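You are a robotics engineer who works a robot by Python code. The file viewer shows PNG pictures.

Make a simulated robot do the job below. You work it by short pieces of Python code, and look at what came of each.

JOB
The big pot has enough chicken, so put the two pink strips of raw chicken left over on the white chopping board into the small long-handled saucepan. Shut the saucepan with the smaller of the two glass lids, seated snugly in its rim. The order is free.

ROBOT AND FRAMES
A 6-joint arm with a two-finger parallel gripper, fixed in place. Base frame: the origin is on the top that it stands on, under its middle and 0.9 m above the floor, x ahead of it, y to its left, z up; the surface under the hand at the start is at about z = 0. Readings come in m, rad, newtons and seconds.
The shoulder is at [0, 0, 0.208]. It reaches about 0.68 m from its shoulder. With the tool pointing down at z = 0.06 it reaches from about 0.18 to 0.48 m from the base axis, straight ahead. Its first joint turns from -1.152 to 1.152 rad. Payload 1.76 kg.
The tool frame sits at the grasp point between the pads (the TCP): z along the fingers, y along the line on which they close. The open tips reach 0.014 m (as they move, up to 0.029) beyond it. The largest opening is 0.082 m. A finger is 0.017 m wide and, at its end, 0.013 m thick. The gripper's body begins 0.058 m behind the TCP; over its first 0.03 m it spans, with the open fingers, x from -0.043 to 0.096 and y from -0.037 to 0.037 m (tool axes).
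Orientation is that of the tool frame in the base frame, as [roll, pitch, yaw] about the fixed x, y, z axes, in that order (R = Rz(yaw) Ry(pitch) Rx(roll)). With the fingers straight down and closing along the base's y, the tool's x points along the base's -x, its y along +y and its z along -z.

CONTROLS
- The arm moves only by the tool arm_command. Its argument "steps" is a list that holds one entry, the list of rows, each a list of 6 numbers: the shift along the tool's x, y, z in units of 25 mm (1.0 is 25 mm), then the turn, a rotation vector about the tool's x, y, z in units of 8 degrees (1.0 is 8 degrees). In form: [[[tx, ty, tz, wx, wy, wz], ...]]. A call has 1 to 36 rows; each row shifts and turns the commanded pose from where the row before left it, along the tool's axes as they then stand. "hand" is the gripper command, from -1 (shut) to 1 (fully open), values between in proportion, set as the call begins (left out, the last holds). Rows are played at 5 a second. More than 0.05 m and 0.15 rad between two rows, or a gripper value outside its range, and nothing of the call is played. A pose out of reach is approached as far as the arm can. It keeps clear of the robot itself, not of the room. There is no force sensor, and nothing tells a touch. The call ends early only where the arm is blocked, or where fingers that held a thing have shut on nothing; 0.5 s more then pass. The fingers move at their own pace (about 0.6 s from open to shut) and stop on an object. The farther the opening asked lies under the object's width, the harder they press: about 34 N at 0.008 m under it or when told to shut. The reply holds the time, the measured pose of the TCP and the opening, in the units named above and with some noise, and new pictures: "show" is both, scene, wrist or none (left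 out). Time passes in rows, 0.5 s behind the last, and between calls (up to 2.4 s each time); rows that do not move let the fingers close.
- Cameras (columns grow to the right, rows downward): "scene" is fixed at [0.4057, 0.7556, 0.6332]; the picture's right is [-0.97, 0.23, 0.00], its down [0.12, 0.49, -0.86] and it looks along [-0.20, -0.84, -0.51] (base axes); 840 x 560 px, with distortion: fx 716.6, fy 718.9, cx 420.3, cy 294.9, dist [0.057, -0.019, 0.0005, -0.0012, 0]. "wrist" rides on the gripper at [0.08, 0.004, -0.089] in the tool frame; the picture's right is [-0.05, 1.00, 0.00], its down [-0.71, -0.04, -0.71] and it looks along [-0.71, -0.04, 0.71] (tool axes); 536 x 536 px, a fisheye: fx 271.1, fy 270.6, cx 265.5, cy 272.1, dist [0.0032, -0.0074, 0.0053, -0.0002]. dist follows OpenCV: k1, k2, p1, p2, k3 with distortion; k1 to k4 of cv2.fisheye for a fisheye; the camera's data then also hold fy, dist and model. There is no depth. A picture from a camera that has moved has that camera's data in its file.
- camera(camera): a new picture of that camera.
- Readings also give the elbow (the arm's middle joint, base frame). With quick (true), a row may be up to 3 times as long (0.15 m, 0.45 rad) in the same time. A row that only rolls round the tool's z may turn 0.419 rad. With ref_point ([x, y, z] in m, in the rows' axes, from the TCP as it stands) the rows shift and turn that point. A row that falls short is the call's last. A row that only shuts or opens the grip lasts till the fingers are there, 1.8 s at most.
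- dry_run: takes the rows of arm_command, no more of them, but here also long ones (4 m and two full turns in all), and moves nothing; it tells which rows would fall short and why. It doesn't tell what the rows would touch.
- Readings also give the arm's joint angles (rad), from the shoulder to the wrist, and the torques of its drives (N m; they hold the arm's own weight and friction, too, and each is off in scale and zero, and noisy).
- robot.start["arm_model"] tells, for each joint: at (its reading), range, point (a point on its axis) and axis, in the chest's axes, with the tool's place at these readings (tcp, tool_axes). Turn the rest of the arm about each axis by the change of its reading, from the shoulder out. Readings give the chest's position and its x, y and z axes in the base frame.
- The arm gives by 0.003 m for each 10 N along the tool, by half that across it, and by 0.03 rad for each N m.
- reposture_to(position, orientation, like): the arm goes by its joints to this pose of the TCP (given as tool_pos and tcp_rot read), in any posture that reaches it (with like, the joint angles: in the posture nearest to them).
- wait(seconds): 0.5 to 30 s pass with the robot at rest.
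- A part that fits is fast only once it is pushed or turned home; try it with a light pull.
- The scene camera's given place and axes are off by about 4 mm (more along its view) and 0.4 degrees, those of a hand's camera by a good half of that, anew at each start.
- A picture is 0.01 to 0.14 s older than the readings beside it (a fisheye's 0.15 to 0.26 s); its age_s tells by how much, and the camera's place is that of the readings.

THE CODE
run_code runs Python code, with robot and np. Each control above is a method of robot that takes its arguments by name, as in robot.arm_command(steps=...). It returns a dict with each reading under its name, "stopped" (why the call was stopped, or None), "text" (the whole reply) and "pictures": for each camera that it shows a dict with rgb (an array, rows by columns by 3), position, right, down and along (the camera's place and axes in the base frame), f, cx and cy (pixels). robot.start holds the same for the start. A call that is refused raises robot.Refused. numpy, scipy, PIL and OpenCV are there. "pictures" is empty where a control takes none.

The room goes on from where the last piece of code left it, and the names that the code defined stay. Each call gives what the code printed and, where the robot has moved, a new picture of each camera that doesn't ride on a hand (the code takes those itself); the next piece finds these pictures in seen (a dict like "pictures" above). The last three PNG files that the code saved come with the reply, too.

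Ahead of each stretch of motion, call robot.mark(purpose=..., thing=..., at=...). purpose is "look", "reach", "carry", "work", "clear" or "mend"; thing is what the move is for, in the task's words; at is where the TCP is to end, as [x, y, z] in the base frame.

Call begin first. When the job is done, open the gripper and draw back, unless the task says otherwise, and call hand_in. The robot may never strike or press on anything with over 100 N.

Request:
begin()

```text
The code runs in /workdir/runs/start0.
t: 0.0
tool_pos: [0.2156, 0.1134, 0.3221]
tcp_rot: [-3.142, 0.003, 3.142]
grip_width: 0.0814
joint angles: [-0.483, -0.094, 0.0, 1.452, -0.003, 1.778, 0.489]
joint torques: [-0.21, -3.91, -0.16, -4.21, -0.01, 0.01, 0.01]
elbow: [0.0025, 0.0006, 0.4383]
chest position: [-0.0002, 0.0015, 0.2076]
chest axes: [[1.0, 0.0002, 0.0], [-0.0002, 1.0, 0.0], [0.0, 0.0, 1.0]]
at 0 s; pictures: scene
```

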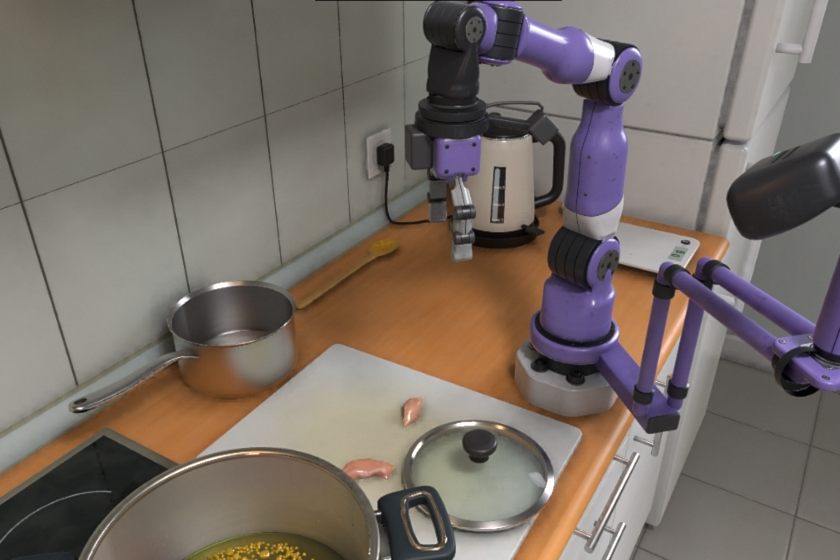

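```python
from PIL import Image
import cv2
print({k:(v if k!='pictures' else None) for k,v in robot.start.items()})
r=robot.camera(camera='wrist')
w0=r['pictures']['wrist']
print({k:v for k,v in w0.items() if k!='rgb'})
Image.fromarray(w0['rgb']).resize((1072,1072),Image.LANCZOS).save('w0.png')
r=robot.camera(camera='scene')
s0=r['pictures']['scene']
print({k:v for k,v in s0.items() if k!='rgb'})
Image.fromarray(s0['rgb']).resize((1680,1120),Image.LANCZOS).save('s0.png')
```

```text
{'stopped': None, 'text': 't: 0.0\ntool_pos: [0.2156, 0.1134, 0.3221]\ntcp_rot: [-3.142, 0.003, 3.142]\ngrip_width: 0.0814\njoint angles: [-0.483, -0.094, 0.0, 1.452, -0.003, 1.778, 0.489]\njoint torques: [-0.21, -3.91, -0.16, -4.21, -0.01, 0.01, 0.01]\nelbow: [0.0025, 0.0006, 0.4383]\nchest position: [-0.0002, 0.0015, 0.2076]\nchest axes: [[1.0, 0.0002, 0.0], [-0.0002, 1.0, 0.0], [0.0, 0.0, 1.0]]', 't': 0.0, 'tool_pos': [0.2156, 0.1134, 0.3221], 'tcp_rot': [-3.142, 0.003, 3.142], 'grip_width': 0.0814, 'joint angles': [-0.483, -0.094, 0.0, 1.452, -0.003, 1.778, 0.489], 'joint torques': [-0.21, -3.91, -0.16, -4.21, -0.01, 0.01, 0.01], 'elbow': [0.0025, 0.0006, 0.4383], 'chest position': [-0.0002, 0.0015, 0.2076], 'chest axes': [[1.0, 0.0002, 0.0], [-0.0002, 1.0, 0.0], [0.0, 0.0, 1.0]], 'pictures': None, 'arm_model': {'at': [-0.48381, -0.09338, 0.0, 1.45264, -0.00419, 1.77901, 0.48782], 'range': [[-1.11701, 1.11701], [-1.46608, 2.05949], [0.0, 0.0], [0.03491, 2.56563], [-1.46608, 1.46608], [-2.00713, 2.00713], [-3.00197, 3.00197]], 'point': [[0.0, 0.0, -0.108], [0.0, 0.0, 0.0], [-0.0057, -0.003, 0.0688], [0.0028, 0.0015, 0.2317], [0.1696, 0.0891, 0.2975], [0.2141, 0.1128, 0.3084], [0.2143, 0.1128, 0.2474]], 'axis': [[0.0, 0.0, -1.0], [-0.4652, 0.8852, 0.0], [0.0, 0.0, 0.0], [-0.4652, 0.8852, 0.0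], [0.1859, 0.0977, -0.9777], [-0.4687, 0.8833, -0.0009], [0.0034, 0.0008, -1.0]], 'slides': [False, False, False, False, False, False, False], 'tcp': [0.2148, 0.1129, 0.114], 'tool_axes': [[-1.0, 0.0, -0.0034], [0.0, 1.0, 0.0008], [0.0034, 0.0008, -1.0]]}}
{'position': array([0.1357, 0.1169, 0.4112]), 'right': array([ 5.370e-02,  9.986e-01, -3.000e-04]), 'down': array([ 0.7034, -0.0377,  0.7098]), 'along': array([ 0.7087, -0.0383, -0.7044]), 'f': 271.1, 'cx': 265.5, 'cy': 272.1, 'fy': 270.6, 'dist': array([ 0.0032, -0.0074,  0.0053, -0.0002]), 'model': 'fisheye', 'age_s': 0.251}
{'position': array([0.4057, 0.7556, 0.6332]), 'right': array([-0.9736,  0.2283,  0.    ]), 'down': array([ 0.1158,  0.494 , -0.8617]), 'along': array([-0.1967, -0.8389, -0.5074]), 'f': 716.6, 'cx': 420.3, 'cy': 294.9, 'fy': 718.9, 'dist': array([ 0.057 , -0.019 ,  0.0005, -0.0012,  0.    ]), 'model': 'radial', 'age_s': 0.041}
at 0 s; pictures: w0.png, s0.png
```

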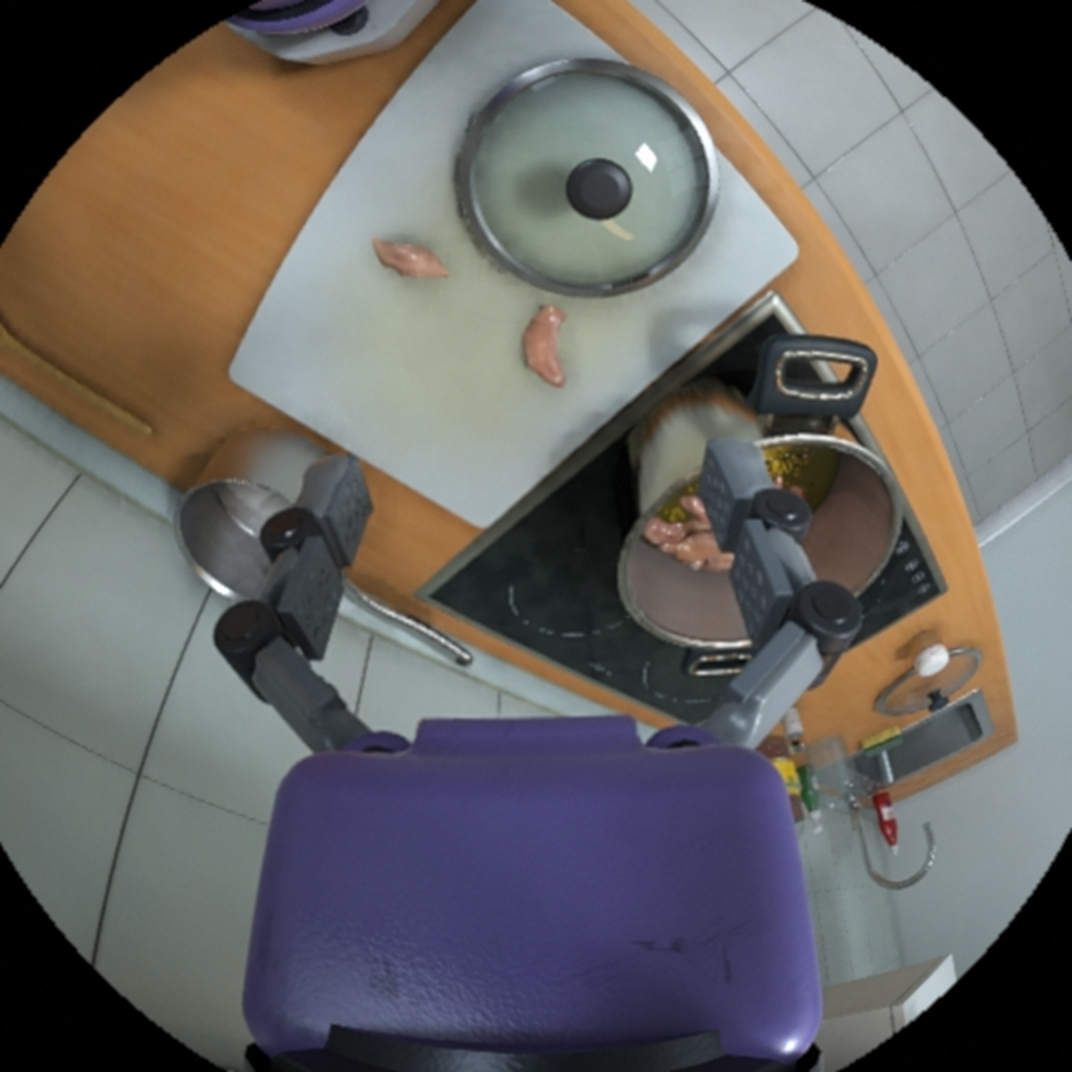

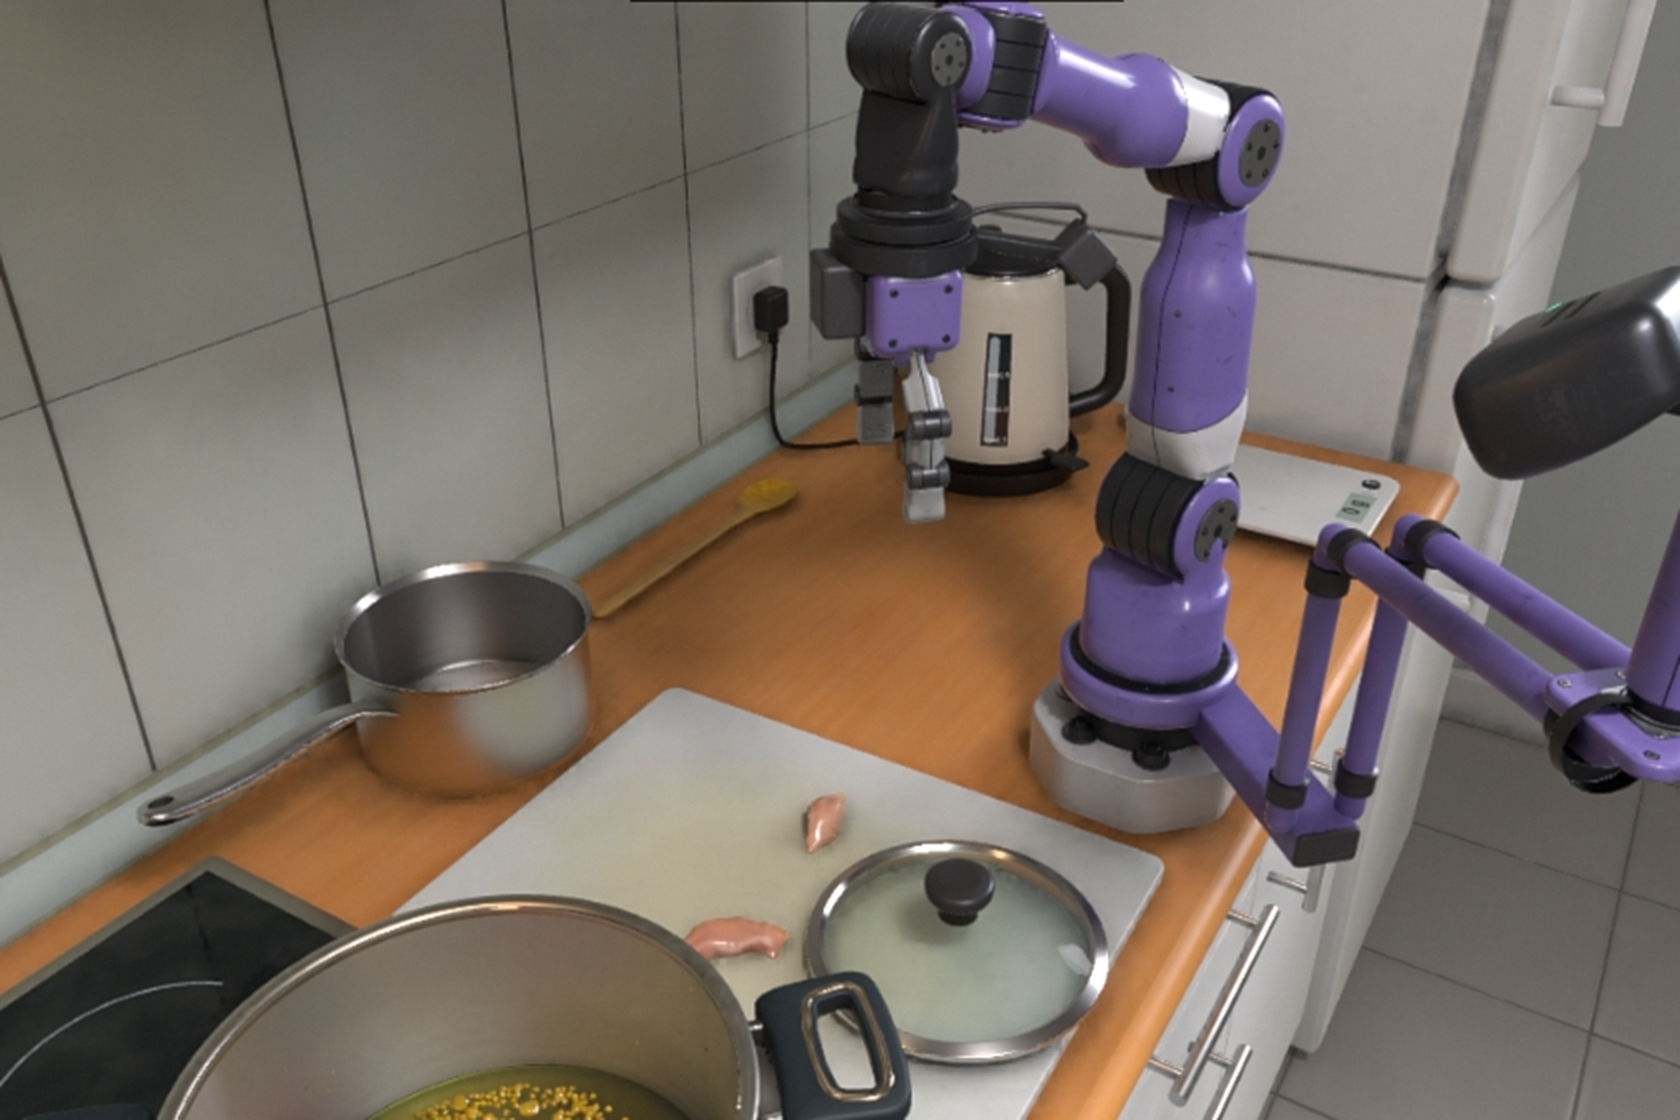

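```python
from scipy.spatial.transform import Rotation as Rot
from scipy.optimize import least_squares
def KD(p):
    return np.array([[p['f'],0,p['cx']],[0,p['fy'],p['cy']],[0,0,1.]]), np.array(p['dist'],float)
def RC(p): return np.array([p['right'],p['down'],p['along']]).T
def rays(p,uv):
    K,D=KD(p); uv=np.array(uv,float).reshape(-1,1,2)
    if p['model']=='fisheye':
        xy=(uv[:,0]-[p['cx'],p['cy']])/[p['f'],p['fy']]
        td=np.linalg.norm(xy,axis=1); th=td.copy()
        for i in range(20):
            th=td/(1+D[0]*th**2+D[1]*th**4+D[2]*th**6+D[3]*th**8)
        d=np.c_[xy/td[:,None]*np.sin(th)[:,None],np.cos(th)]
    else:
        xy=cv2.undistortPoints(uv,K,D)[:,0]; d=np.c_[xy,np.ones(len(xy))]
    d=d@RC(p).T
    return d/np.linalg.norm(d,axis=1)[:,None]
def proj(p,P):
    K,D=KD(p); c=(np.array(P,float).reshape(-1,3)-p['position'])@RC(p)
    if p['model']=='fisheye':
        r=np.linalg.norm(c[:,:2],axis=1); th=np.arctan2(r,c[:,2])
        td=th*(1+D[0]*th**2+D[1]*th**4+D[2]*th**6+D[3]*th**8)
        return c[:,:2]/r[:,None]*td[:,None]*[p['f'],p['fy']]+[p['cx'],p['cy']]
    return cv2.projectPoints(c,np.zeros(3),np.zeros(3),K,D)[0][:,0]
def onz(p,uv,z):
    d=rays(p,uv); t=(z-p['position'][2])/d[:,2]
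    return p['position']+d*t[:,None]
def tri(*obs):
    A=np.zeros((3,3)); b=np.zeros(3)
    for p,uv in obs:
        d=rays(p,uv)[0]; M=np.eye(3)-np.outer(d,d); A+=M; b+=M@p['position']
    X=np.linalg.solve(A,b)
    e=[np.linalg.norm(np.cross(X-p['position'],rays(p,uv)[0])) for p,uv in obs]
    return X.round(4),np.round(e,4)
def crop(p,box,s,name,pts=None,grid=10):
    x0,y0,x1,y1=box
    im=cv2.resize(p['rgb'][y0:y1,x0:x1],None,fx=s,fy=s,interpolation=cv2.INTER_CUBIC).copy()
    if grid:
        for x in range((x0//grid+1)*grid,x1,grid):
            X=int((x-x0+.5)*s); cv2.line(im,(X,0),(X,8),(255,255,0),1)
            if x%(2*grid)==0: cv2.putText(im,str(x),(X-12,20),0,.4,(255,255,0),1)
        for y in range((y0//grid+1)*grid,y1,grid):
            Y=int((y-y0+.5)*s); cv2.line(im,(0,Y),(8,Y),(255,255,0),1)
            if y%(2*grid)==0: cv2.putText(im,str(y),(10,Y+4),0,.4,(255,255,0),1)
    if pts is not None:
        cols=[(255,0,0),(0,255,0),(0,128,255),(255,0,255),(0,255,255)]
        for k,pp in enumerate(pts):
            for u,v in np.array(pp).reshape(-1,2):
                cv2.circle(im,(int(round((u-x0+.5)*s-.5)),int(round((v-y0+.5)*s-.5))),2,cols[k%5],-1)
    Image.fromarray(im).save(name)
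np.set_printoptions(suppress=True,precision=4)
h=lambda x,y:(x/2-.25,y/2-.25)
print('board corner',tri((s0,h(673,687)),(w0,h(229,375))))
print('knob',tri((s0,h(959,877)),(w0,h(601,188))))
print('A end1',tri((s0,h(843,794)),(w0,h(374,240))))
print('A end2',tri((s0,h(809,852)),(w0,h(449,274))))
print('B end1',tri((s0,h(786,935)),(w0,h(546,306))))
crop(s0,(150,265,320,410),7,'a.png')
crop(s0,(330,385,570,545),5,'b.png')
crop(w0,(170,10,380,210),5,'c.png')
```

```text
board corner (array([ 0.3191, -0.1761, -0.0032]), array([0.0041, 0.0041]))
knob (array([0.1878, 0.1538, 0.0646]), array([0.0061, 0.0061]))
A end1 (array([ 0.2207, -0.0074,  0.0053]), array([0.0049, 0.0049]))
A end2 (array([0.2561, 0.0458, 0.0049]), array([0.0051, 0.0051]))
B end1 (array([0.2867, 0.1182, 0.0071]), array([0.0042, 0.0042]))
at 0 s; pictures: a.png, b.png, c.png
```

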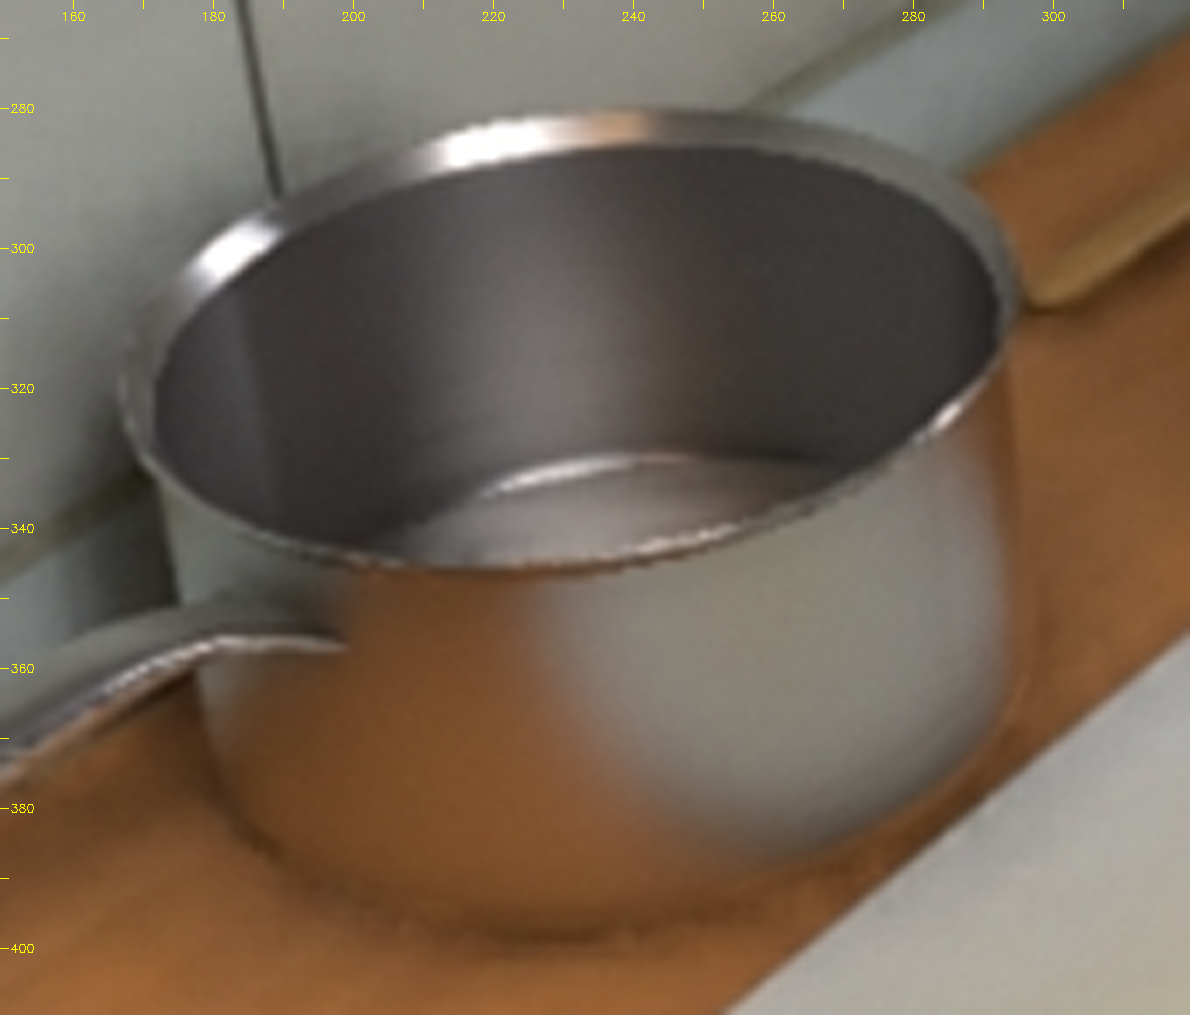

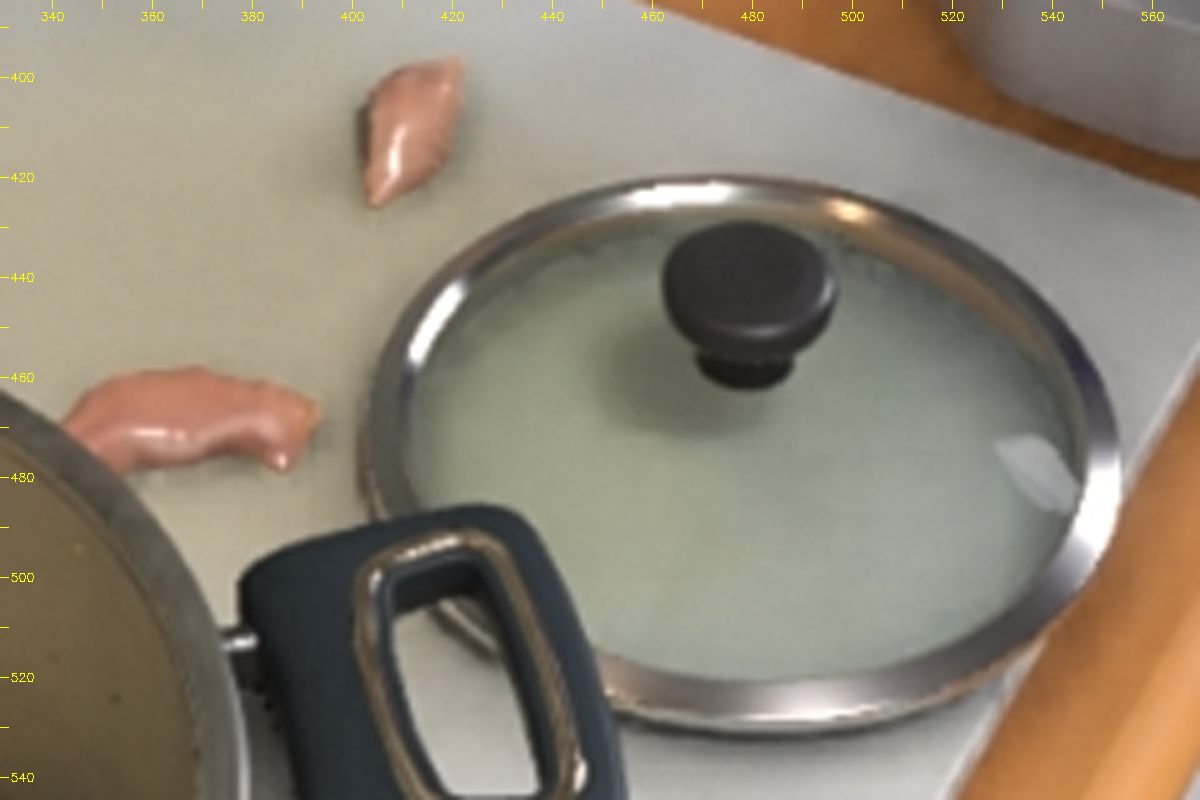

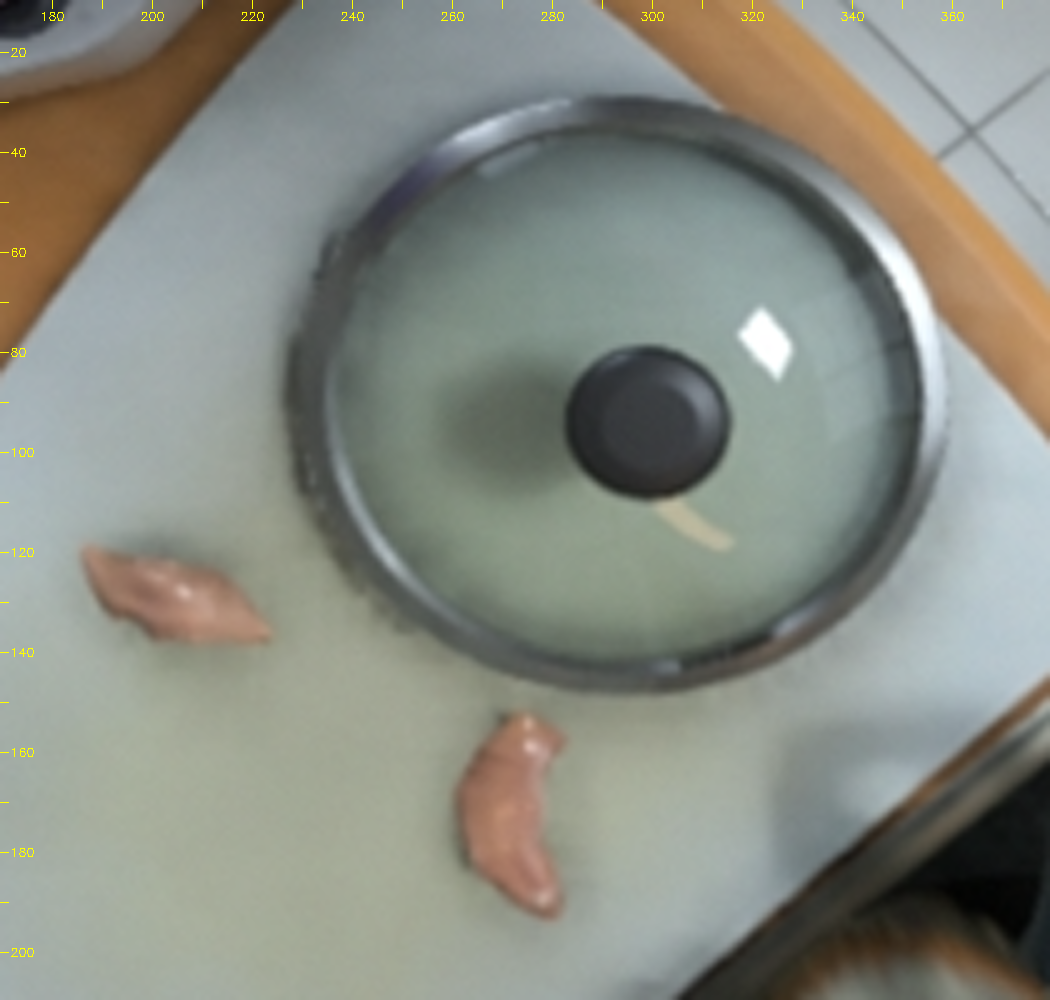

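```python
def avg(cam,n=6):
    ps=[robot.camera(camera=cam)['pictures'][cam] for i in range(n)]
    p=dict(ps[-1]); p['rgb']=np.mean([q['rgb'].astype(float) for q in ps],0).round().astype(np.uint8)
    for k in ['position','right','down','along']: p[k]=np.mean([q[k] for q in ps],0)
    return p
T=np.array([0.2156,0.1134,0.3221])
tips=np.array([[sx*0.0085,sy*(0.0407+t),-0.014] for sx in(-1,1) for sy in(-1,1) for t in (0,0.013)])+T
crop(s0,(395,120,515,280),7,'a.png',[proj(s0,tips)])
crop(w0,(80,200,250,345),7,'b.png',[proj(w0,tips)])
crop(w0,(290,150,510,400),4,'c.png',[proj(w0,tips)])
```

```text
at 0 s; pictures: a.png, b.png, c.png
```

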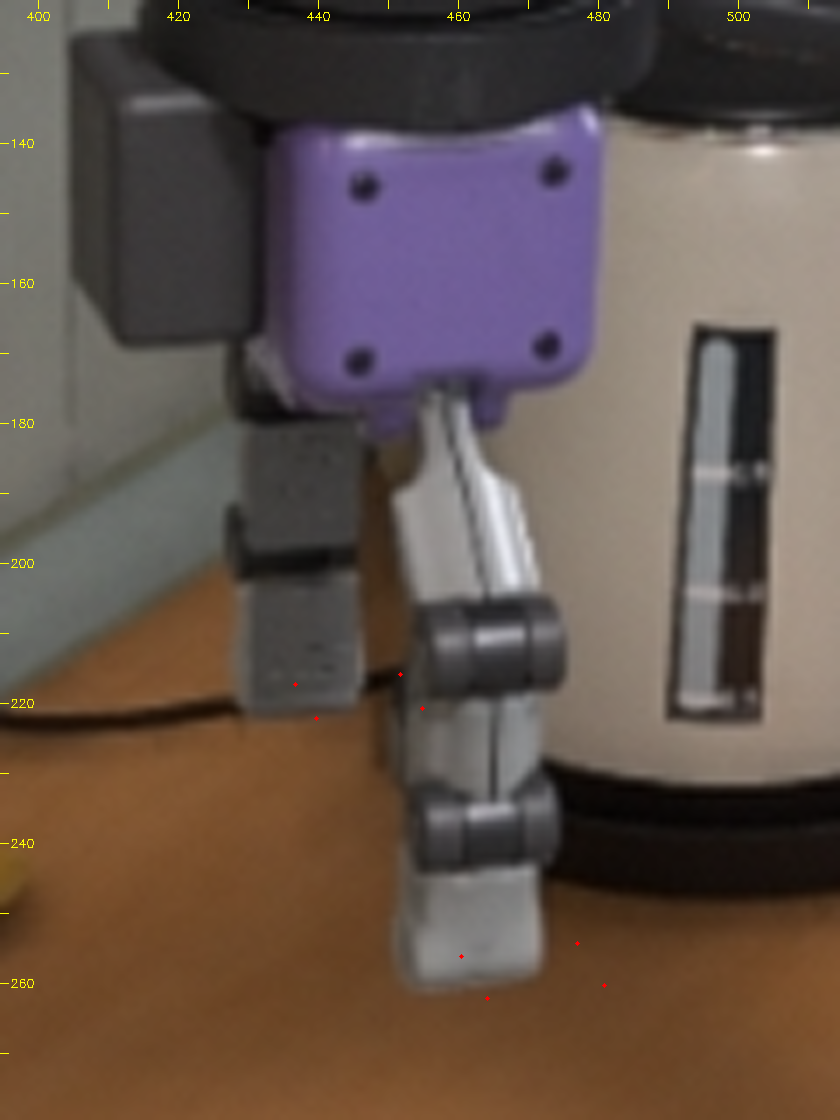

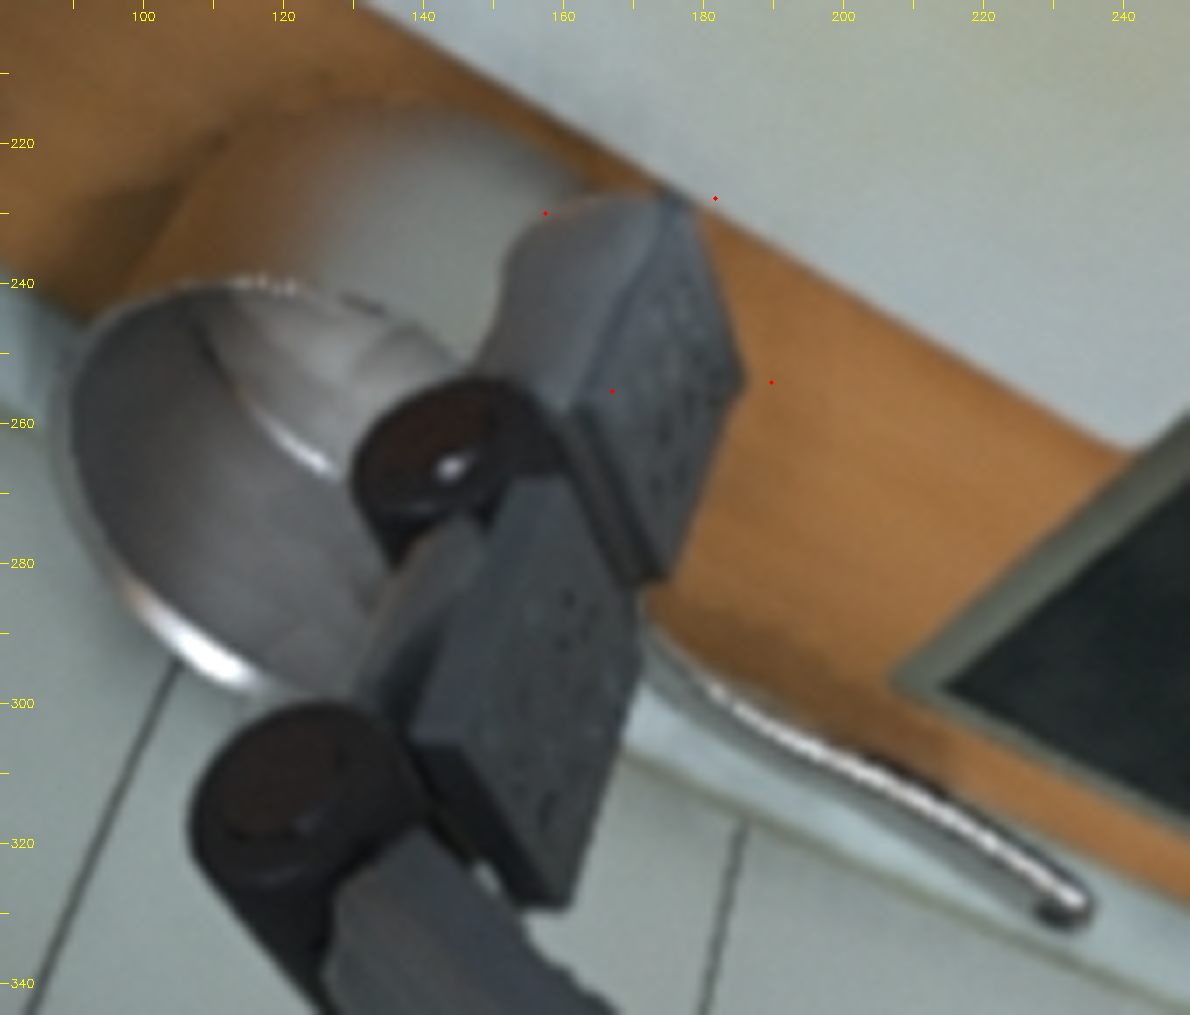

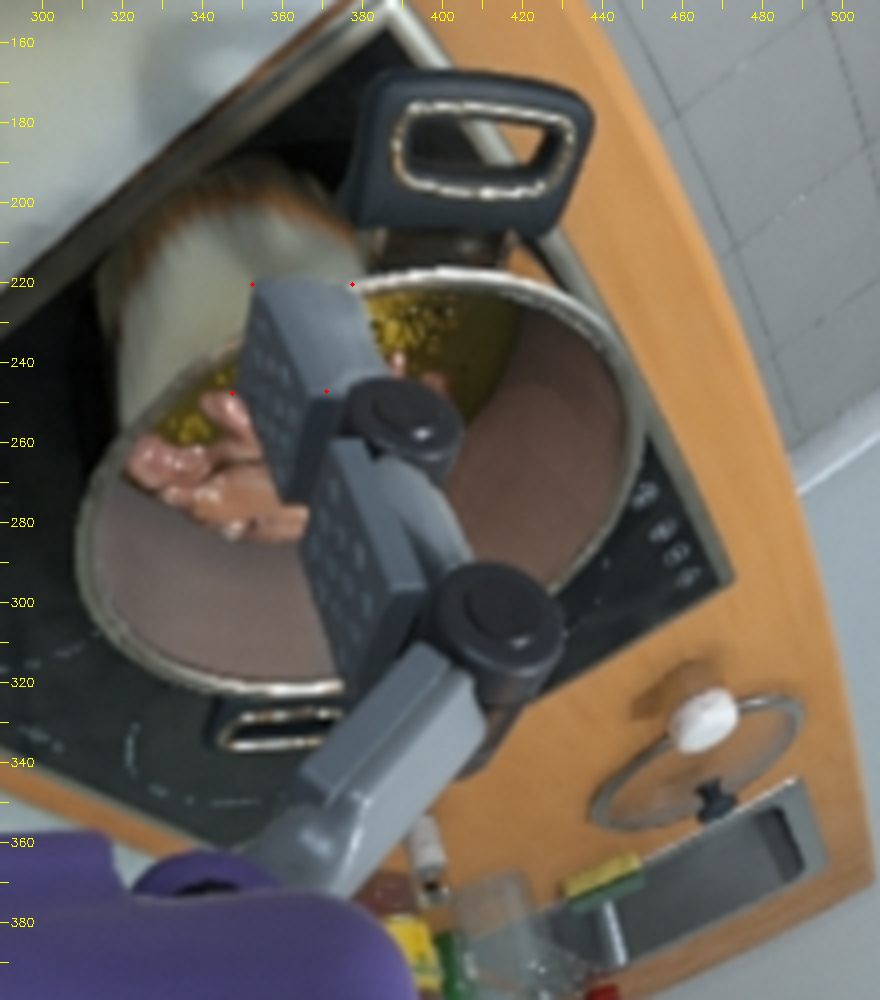

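```python
def cp(box,s,pts): return (np.array(pts,float)+.5)/s-.5+np.array(box[:2])
def adj(p,x):
    # x: rotvec (camera axes), shift (camera axes)
    q=dict(p); R=RC(p); R2=R@Rot.from_rotvec(x[:3]).as_matrix()
    q['position']=p['position']+R@x[3:6]; q['right'],q['down'],q['along']=R2.T
    return q
def circ(c,r,n=72):
    a=np.linspace(0,2*np.pi,n,endpoint=False); return np.c_[c[0]+r*np.cos(a),c[1]+r*np.sin(a),np.full(n,c[2])]
def cres(p,uv,c,r):
    P=onz(p,uv,c[2]); d=P-c; a=np.arctan2(d[:,1],d[:,0])
    f=lambda a: proj(p,np.c_[c[0]+r*np.cos(a),c[1]+r*np.sin(a),np.full(len(a),c[2])])
    q=f(a); t=f(a+1e-3)-q; t/=np.linalg.norm(t,axis=1)[:,None]; e=np.array(uv)-q
    return e[:,0]*t[:,1]-e[:,1]*t[:,0]
pan_s=cp((150,265),7,[(119,400),(140,325),(200,251),(300,186),(400,148),(500,122),(620,110),(750,112),(870,138),(960,182),(1010,245),(1020,300),(995,372),(940,432),(850,490),(750,534),(640,561),(500,572),(380,566),(270,543),(190,503),(140,458)])
pan_w=cp((80,200),7,[(250,277),(180,285),(110,315),(65,365),(48,430),(62,510),(110,590),(170,655),(240,697),(350,296),(430,332)])
lid_s=cp((330,385),5,[(700,174),(600,185),(500,226),(420,295),(376,375),(366,450),(820,186),(930,226),(1030,293),(1095,375),(1122,470),(1103,560),(1040,640),(940,698),(800,727),(680,722)])
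lid_w=cp((170,10),5,[(610,96),(500,112),(400,175),(330,265),(297,380),(320,500),(400,610),(500,668),(630,692),(760,668),(870,592),(930,490),(947,390),(920,275),(840,175),(730,113)])
corr=[(h(673,687),h(229,375)),(cp((330,385),5,(461,59)),cp((170,10),5,(84,549))),(cp((330,385),5,(374,207)),cp((170,10),5,(271,637))),
 (cp((330,385),5,(749,272)),cp((170,10),5,(648,424))),(h(212,856),cp((80,200),7,(888,680))),(cp((330,385),5,(284,470)),cp((170,10),5,(565,742))),(h(141,818),cp((80,200),7,(1080,922))),(h(598,614),h(151,431))]
fin_s=cp((395,120),7,[(240,715),(362,708),(415,990),(545,980)])
fin_P=T+np.array([[.0085,-.0407,-.014],[-.0085,-.0407,-.014],[.0085,.051,-.014],[-.0085,.051,-.014]])
def res(x):
    S=adj(s0,x[:6]); W=adj(w0,x[6:12])
    o=[x[:3]/.007,x[3:6]/[.004,.004,.006],x[6:9]/.004,x[9:12]/.0022]
    o+=[cres(S,pan_s,x[12:15],x[15])/.7,cres(W,pan_w,x[12:15],x[15])/.7,cres(S,lid_s,x[16:19],x[19])/.7,cres(W,lid_w,x[16:19],x[19])/.7]
    for i,(a,b) in enumerate(corr):
        X=x[20+3*i:23+3*i]; o+=[(proj(S,X)[0]-a)/1.2,(proj(W,X)[0]-b)/1.]
    o.append((proj(S,fin_P)-fin_s).ravel()/1.5)
    return np.concatenate(o)
x0=np.r_[np.zeros(12),.49,-.12,.08,.085,.19,.15,.02,.085,np.concatenate([tri((s0,a),(w0,b))[0] for a,b in corr])]
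sol=least_squares(res,x0); x=sol.x
print(sol.cost,x[:6],x[6:12]); print('pan',x[12:16],'lid',x[16:20]); print(x[20:].reshape(-1,3))
print(np.sqrt(np.diag(np.linalg.inv(sol.jac.T@sol.jac)))[12:26])
S=adj(s0,x[:6]); W=adj(w0,x[6:12])
pot_s=[h(*q) for q in[(165,1105),(240,1010),(350,935),(500,896),(620,905),(700,957),(750,1030),(762,1100)]]
pot_w=cp((290,150),4,[(75,560),(105,462),(200,360),(440,267),(560,287),(630,360),(646,430),(610,530),(300,696),(190,682),(110,635)])
sp=least_squares(lambda y:np.r_[cres(S,pot_s,y[:3],y[3]),cres(W,pot_w,y[:3],y[3])],[.42,.33,.17,.12]); print('pot',sp.x,sp.cost)
print('pot handle',tri((S,h(860,972)),(W,h(875,345))),tri((S,h(760,997)),(W,h(765,340))))
print('far lid',onz(W,cp((290,150),4,[(592,820),(803,705),(680,745),(730,790)]),0.02))
print('wall',tri((S,h(380,583)),(W,h(208,597))),tri((S,h(157,770)),(W,h(372,636))), tri((S,h(565,528)),(W,h(82,475))))
print('B',onz(W,cp((170,10),5,[(525,712),(565,742),(458,800),(545,810),(555,917),(502,810)]),0.012))
print('A',onz(W,cp((170,10),5,[(84,549),(271,637),(205,568),(155,638),(178,600)]),0.012))
```

```text
14.054546608304442 [-0.0034  0.0095 -0.0016  0.0025 -0.0025 -0.0017] [ 0.0027  0.0037  0.0038 -0.      0.      0.0021]
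pan [ 0.4555 -0.1557  0.0897  0.0891] lid [0.1833 0.157  0.0172 0.0899]
[[ 0.3103 -0.1612  0.0067]
 [ 0.2143 -0.0005  0.0112]
 [ 0.2502  0.0508  0.009 ]
 [ 0.1835  0.1564  0.0652]
 [ 0.6288 -0.0517 -0.0038]
 [ 0.2913  0.137   0.0086]
 [ 0.6397  0.0212  0.0893]
 [ 0.3559 -0.2864  0.0033]]
[0.0025 0.0048 0.0037 0.0008 0.0014 0.0023 0.0034 0.0008 0.0022 0.0059
 0.0055 0.0018 0.0036 0.0045]
pot [0.4578 0.2995 0.121  0.1284] 5.3249644296186425
pot handle (array([0.2635, 0.3042, 0.151 ]), array([0.0182, 0.0182])) (array([0.2973, 0.2579, 0.0921]), array([0.0235, 0.0235]))
far lid [[1.0253 0.7468 0.02  ]
 [0.8641 0.9281 0.02  ]
 [0.8958 0.7819 0.02  ]
 [1.0217 0.9349 0.02  ]]
wall (array([ 0.5198, -0.2504,  0.0814]), array([0.0049, 0.0049])) (array([ 0.6632, -0.1074,  0.0322]), array([0.0005, 0.0005])) (array([ 0.3735, -0.3876,  0.0354]), array([0.0009, 0.0009]))
B [[0.2798 0.1249 0.012 ]
 [0.2903 0.1367 0.012 ]
 [0.3085 0.1029 0.012 ]
 [0.3134 0.1299 0.012 ]
 [0.3526 0.1321 0.012 ]
 [0.3128 0.1164 0.012 ]]
A [[ 0.2144 -0.0004  0.012 ]
 [ 0.2497  0.0512  0.012 ]
 [ 0.2257  0.0345  0.012 ]
 [ 0.2458  0.0164  0.012 ]
 [ 0.2346  0.0251  0.012 ]]
at 0 s; pictures: none, as the robot has not moved
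```

```python
from scipy.spatial.transform import Slerp
from scipy.ndimage import gaussian_filter1d
R0=np.diag([-1.,1,-1])
def ori(yaw,tilt=0,taz=None):
    # yaw of the hand; tilt: fingers lean outward toward azimuth taz
    if taz is None: taz=yaw
    a=np.radians(taz); ax=np.array([np.sin(a),-np.cos(a),0])
    return Rot.from_rotvec(ax*np.radians(tilt)).as_matrix()@Rot.from_euler('z',yaw,degrees=True).as_matrix()@R0
def pose(r): return np.array(r['tool_pos']),Rot.from_euler('xyz',r['tcp_rot']).as_matrix()
cur=pose(robot.start)
def plan(start,wps,v=0.03,w=0.11,blend=0.02,nmin=2):
    P=np.array([start[0]]+[np.array(q[0],float) for q in wps]); Rs=Rot.from_matrix([start[1]]+[q[1] for q in wps])
    seg=[max(np.linalg.norm(P[i+1]-P[i])/v,(Rs[i].inv()*Rs[i+1]).magnitude()/w,1e-3) for i in range(len(P)-1)]
    t=np.r_[0,np.cumsum(seg)]; N=600; tt=np.linspace(0,t[-1],N)
    rv=(Rs[0].inv()*Slerp(t,Rs)(np.clip(tt,0,t[-1]))).as_rotvec()
    Q=np.c_[np.array([np.interp(tt,t,P[:,k]) for k in range(3)]).T,rv]
    if len(wps)>1 and blend>0:
        sg=blend/v/t[-1]*N
        E=np.r_[2*Q[0]-Q[:0:-1],Q,2*Q[-1]-Q[-2::-1]]; Q=gaussian_filter1d(E,sg,axis=0)[N-1:2*N-1]
    n=max(nmin,int(np.ceil(t[-1]+2)))
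    sp=np.minimum(1,np.minimum(np.arange(n)+1,n-np.arange(n))/3.); s=np.r_[0,np.cumsum(sp)]/sp.sum()*t[-1]
    Qs=np.array([np.interp(s,tt,Q[:,k]) for k in range(6)]).T
    poses=[(q[:3],(Rs[0]*Rot.from_rotvec(q[3:])).as_matrix()) for q in Qs]
    rows=[]
    for (p0,Ra),(p1,Rb) in zip(poses[:-1],poses[1:]):
        rows.append([float(z) for z in np.r_[Ra.T@(p1-p0)/.025,Rot.from_matrix(Ra.T@Rb).as_rotvec()/np.radians(8)]])
    return rows,poses
def hv(wd): return float(np.clip(wd/0.082*2-1,-1,1))
def rep(r): print({k:r[k] for k in ['t','tool_pos','tcp_rot','grip_width','joint angles','joint torques','stopped']})
def go(wps,width=None,show=None,**kw):
    global cur,last
    rows,poses=plan(cur,wps,**kw); a={}
    if width is not None: a['hand']=hv(width)
    if show: a['show']=show
    last=robot.arm_command(steps=[rows],**a); cur=poses[-1]; rep(last)
    print('rows',len(rows),'err',np.array(last['tool_pos'])-cur[0], Rot.from_matrix(pose(last)[1]@cur[1].T).as_rotvec())
    return last
def grip(width,n=1):
    global last
    last=robot.arm_command(steps=[[[0]*6]*n],hand=hv(width)); rep(last); return last
am=robot.start['arm_model']; chest=np.array([0,0,0.208])
def fk(q):
    R=np.eye(3); t=np.zeros(3)
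    for i in range(7):
        ax=np.array(am['axis'][i]); 
        if not ax.any(): continue
        Ri=Rot.from_rotvec(ax/np.linalg.norm(ax)*(q[i]-am['at'][i])).as_matrix(); p=np.array(am['point'][i])
        t=t+R@(p-Ri@p); R=R@Ri
    return R@np.array(am['tcp'])+t+chest, R@np.array(am['tool_axes']).T
idx=[0,1,3,4,5,6]; rg=np.array(am['range'])[idx]
def ik(p,R):
    def f(y):
        q=np.zeros(7); q[idx]=y; a,b=fk(q); return np.r_[a-p,0.2*Rot.from_matrix(b@R.T).as_rotvec()]
    s=least_squares(f,np.array(am['at'])[idx],bounds=(rg[:,0],rg[:,1])); return s.x.round(3),round(float(np.linalg.norm(s.fun)),4)
for z in (.06,.1,.15,.18,.2):
    for tl in (0,5,10,15,20):
        print(z,tl,ik(np.array([.4555,-.156,z]),ori(-19,tl)))
print('lid')
for tl in (0,10,15,20): print(tl,ik(np.array([.183,.157,.07]),ori(40,tl)))
print(ik(np.array([.235,.025,.035]),ori(55)))
rows,_=plan(cur,[([.235,.025,.12],ori(55))]); print(robot.dry_run(steps=[rows])['text'])
```

```text
0.06 0 (array([0.33 , 1.368, 0.206, 0.   , 1.565, 0.001]), 0.0008)
0.06 5 (array([0.33 , 1.098, 0.72 , 0.   , 1.236, 0.001]), 0.0)
0.06 10 (array([0.33 , 0.981, 0.948, 0.   , 1.038, 0.001]), 0.0)
0.06 15 (array([0.33 , 0.895, 1.122, 0.001, 0.864, 0.001]), 0.0)
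0.06 20 (array([0.33 , 0.827, 1.267, 0.001, 0.699, 0.001]), 0.0)
0.1 0 (array([0.33 , 1.285, 0.206, 0.   , 1.634, 0.001]), 0.0048)
0.1 5 (array([0.33 , 1.067, 0.619, 0.001, 1.369, 0.001]), 0.0)
0.1 10 (array([0.33 , 0.928, 0.881, 0.001, 1.158, 0.001]), 0.0)
0.1 15 (array([0.33 , 0.831, 1.069, 0.001, 0.98 , 0.001]), 0.0)
0.1 20 (array([0.33 , 0.755, 1.223, 0.001, 0.814, 0.001]), 0.0)
0.15 0 (array([0.33 , 1.183, 0.206, 0.   , 1.707, 0.001]), 0.013)
0.15 5 (array([ 0.33 ,  1.179,  0.206, -0.001,  1.665,  0.003]), 0.001)
0.15 10 (array([0.33 , 0.91 , 0.713, 0.001, 1.344, 0.001]), 0.0)
0.15 15 (array([0.33 , 0.788, 0.943, 0.001, 1.149, 0.001]), 0.0)
0.15 20 (array([0.33 , 0.696, 1.119, 0.001, 0.978, 0.001]), 0.0)
0.18 0 (array([0.33 , 1.123, 0.206, 0.   , 1.745, 0.001]), 0.0197)
0.18 5 (array([ 0.33 ,  1.119,  0.206, -0.001,  1.703,  0.002]), 0.0077)
0.18 10 (array([ 0.329,  0.95 ,  0.521,  0.005,  1.496, -0.003]), 0.0)
0.18 15 (array([0.33 , 0.788, 0.824, 0.002, 1.269, 0.   ]), 0.0)
0.18 20 (array([0.33 , 0.681, 1.024, 0.001, 1.088, 0.001]), 0.0)
0.2 0 (array([0.33 , 1.084, 0.206, 0.   , 1.767, 0.001]), 0.0248)
0.2 5 (array([ 0.33 ,  1.079,  0.206, -0.   ,  1.725,  0.002]), 0.0129)
0.2 10 (array([ 0.33 ,  1.075,  0.206, -0.002,  1.683,  0.003]), 0.0009)
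0.2 15 (array([ 0.33 ,  0.805,  0.714,  0.002,  1.361, -0.   ]), 0.0)
0.2 20 (array([0.33 , 0.682, 0.943, 0.002, 1.168, 0.   ]), 0.0)
lid
0 (array([-0.709,  0.134,  2.273, -0.   ,  0.734,  0.011]), 0.0)
10 (array([-0.711,  0.019,  2.432,  0.003,  0.517,  0.012]), 0.0)
15 (array([-0.713, -0.032,  2.51 ,  0.004,  0.402,  0.013]), 0.0)
20 (array([-0.715, -0.063,  2.566,  0.006,  0.302,  0.014]), 0.0033)
(array([-0.106,  0.245,  2.323, -0.   ,  0.574, -0.854]), 0.0)
every row is in reach
at 0 s; pictures: scene
```

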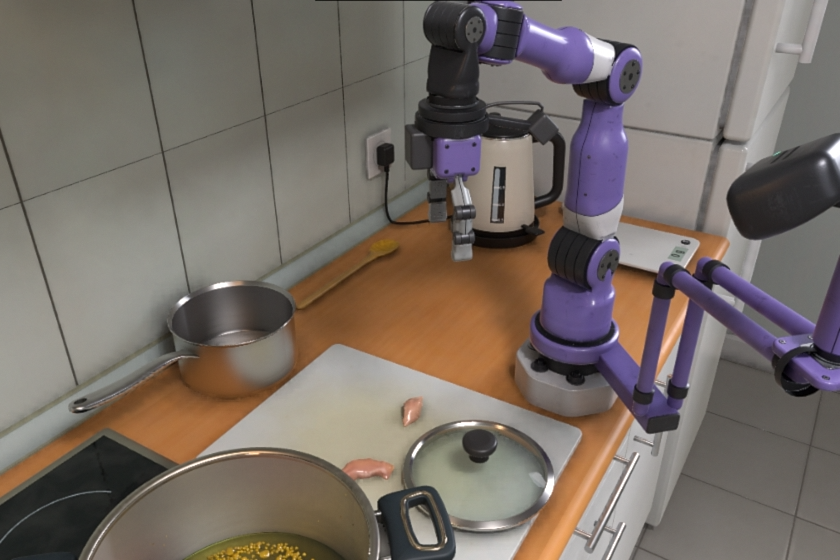

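```python
robot.mark(purpose='reach',thing='first strip of raw chicken',at=[.235,.025,.036])
r=go([([.235,.025,.10],ori(55))],width=0.052)
w1=robot.camera(camera='wrist')['pictures']['wrist']; s1=robot.camera(camera='scene')['pictures']['scene']; p1=pose(r)
Image.fromarray(w1['rgb']).resize((1072,1072),Image.LANCZOS).save('a.png')
```

```text
{'t': 2.7, 'tool_pos': [0.2329, 0.0242, 0.0987], 'tcp_rot': [3.14, -0.003, -2.181], 'grip_width': 0.0517, 'joint angles': [-0.105, 0.024, 0.0, 2.258, 0.002, 0.862, -0.857], 'joint torques': [-0.61, -4.4, -0.22, -3.82, 0.08, 0.11, 0.06], 'stopped': None}
rows 11 err [-0.0021 -0.0008 -0.0013] [-0.0015  0.003   0.0007]
at 3 s; pictures: scene, a.png
```

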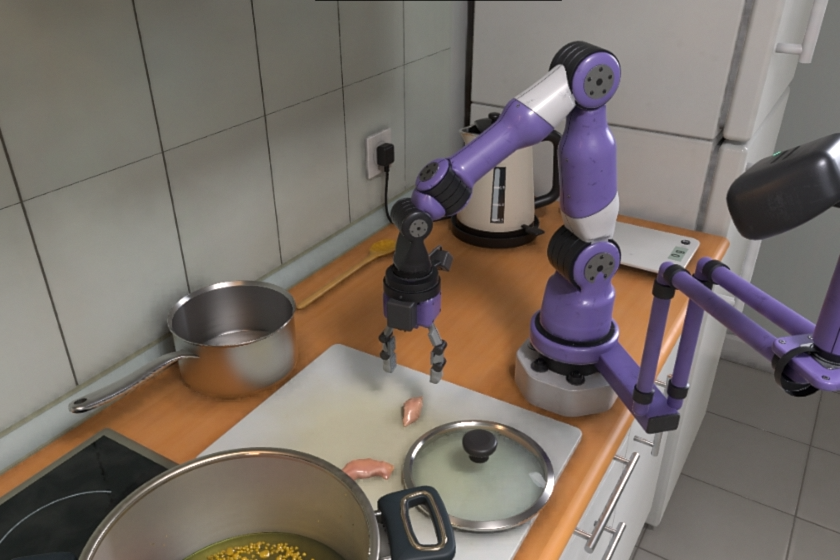

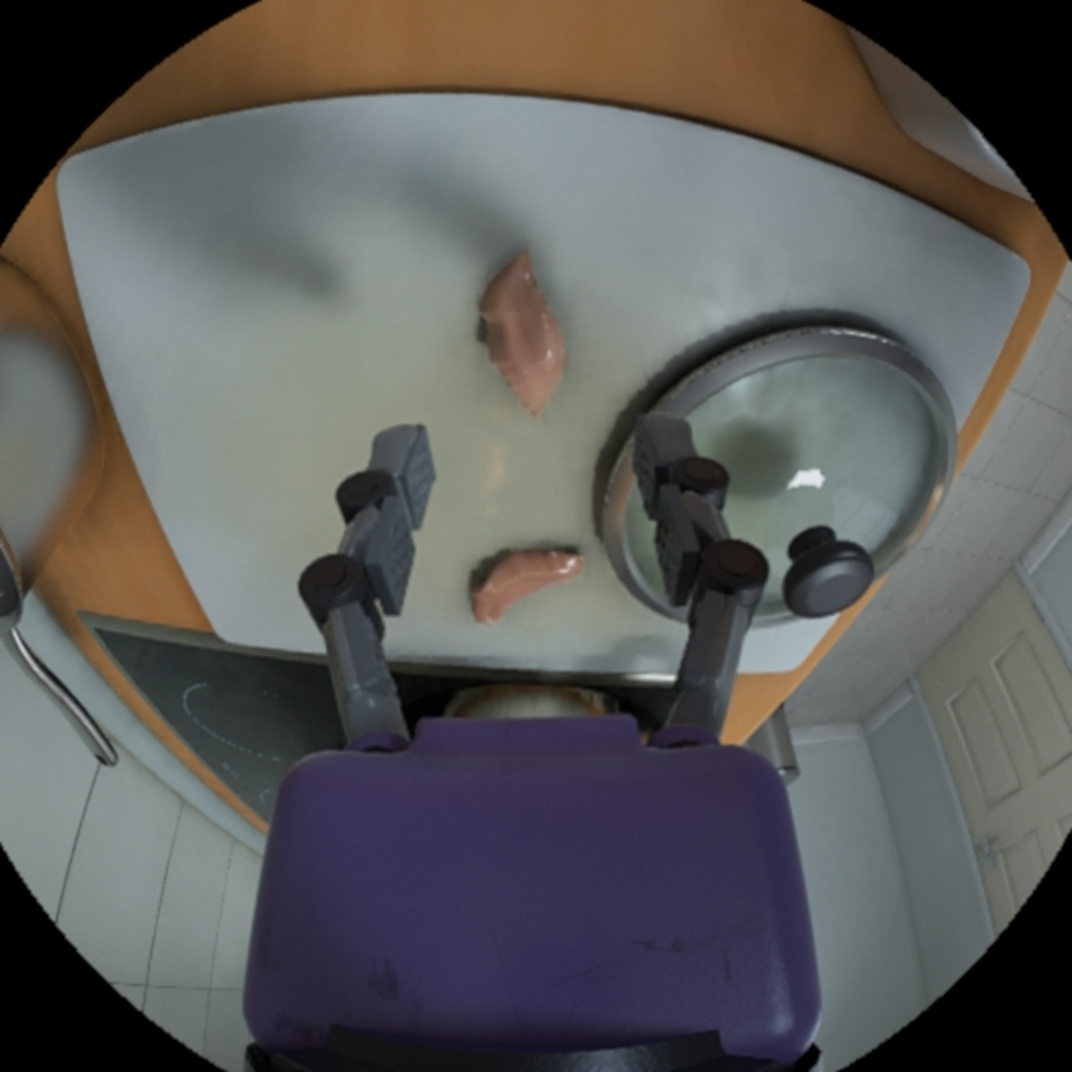

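```python
crop(w1,(180,110,350,330),5,'a.png')
crop(w1,(285,145,495,345),5,'b.png')
def tipP(p,wd,ext): return p[0]+np.array([[sx*.0085,sy*wd/2,ext] for sy in(-1,1) for sx in(-1,1)])@p[1].T
crop(s1,(360,320,470,435),9,'c.png',[proj(S,tipP(p1,.0517,.014)),proj(S,tipP(p1,.0517,.029))])
```

```text
at 3 s; pictures: a.png, b.png, c.png
```

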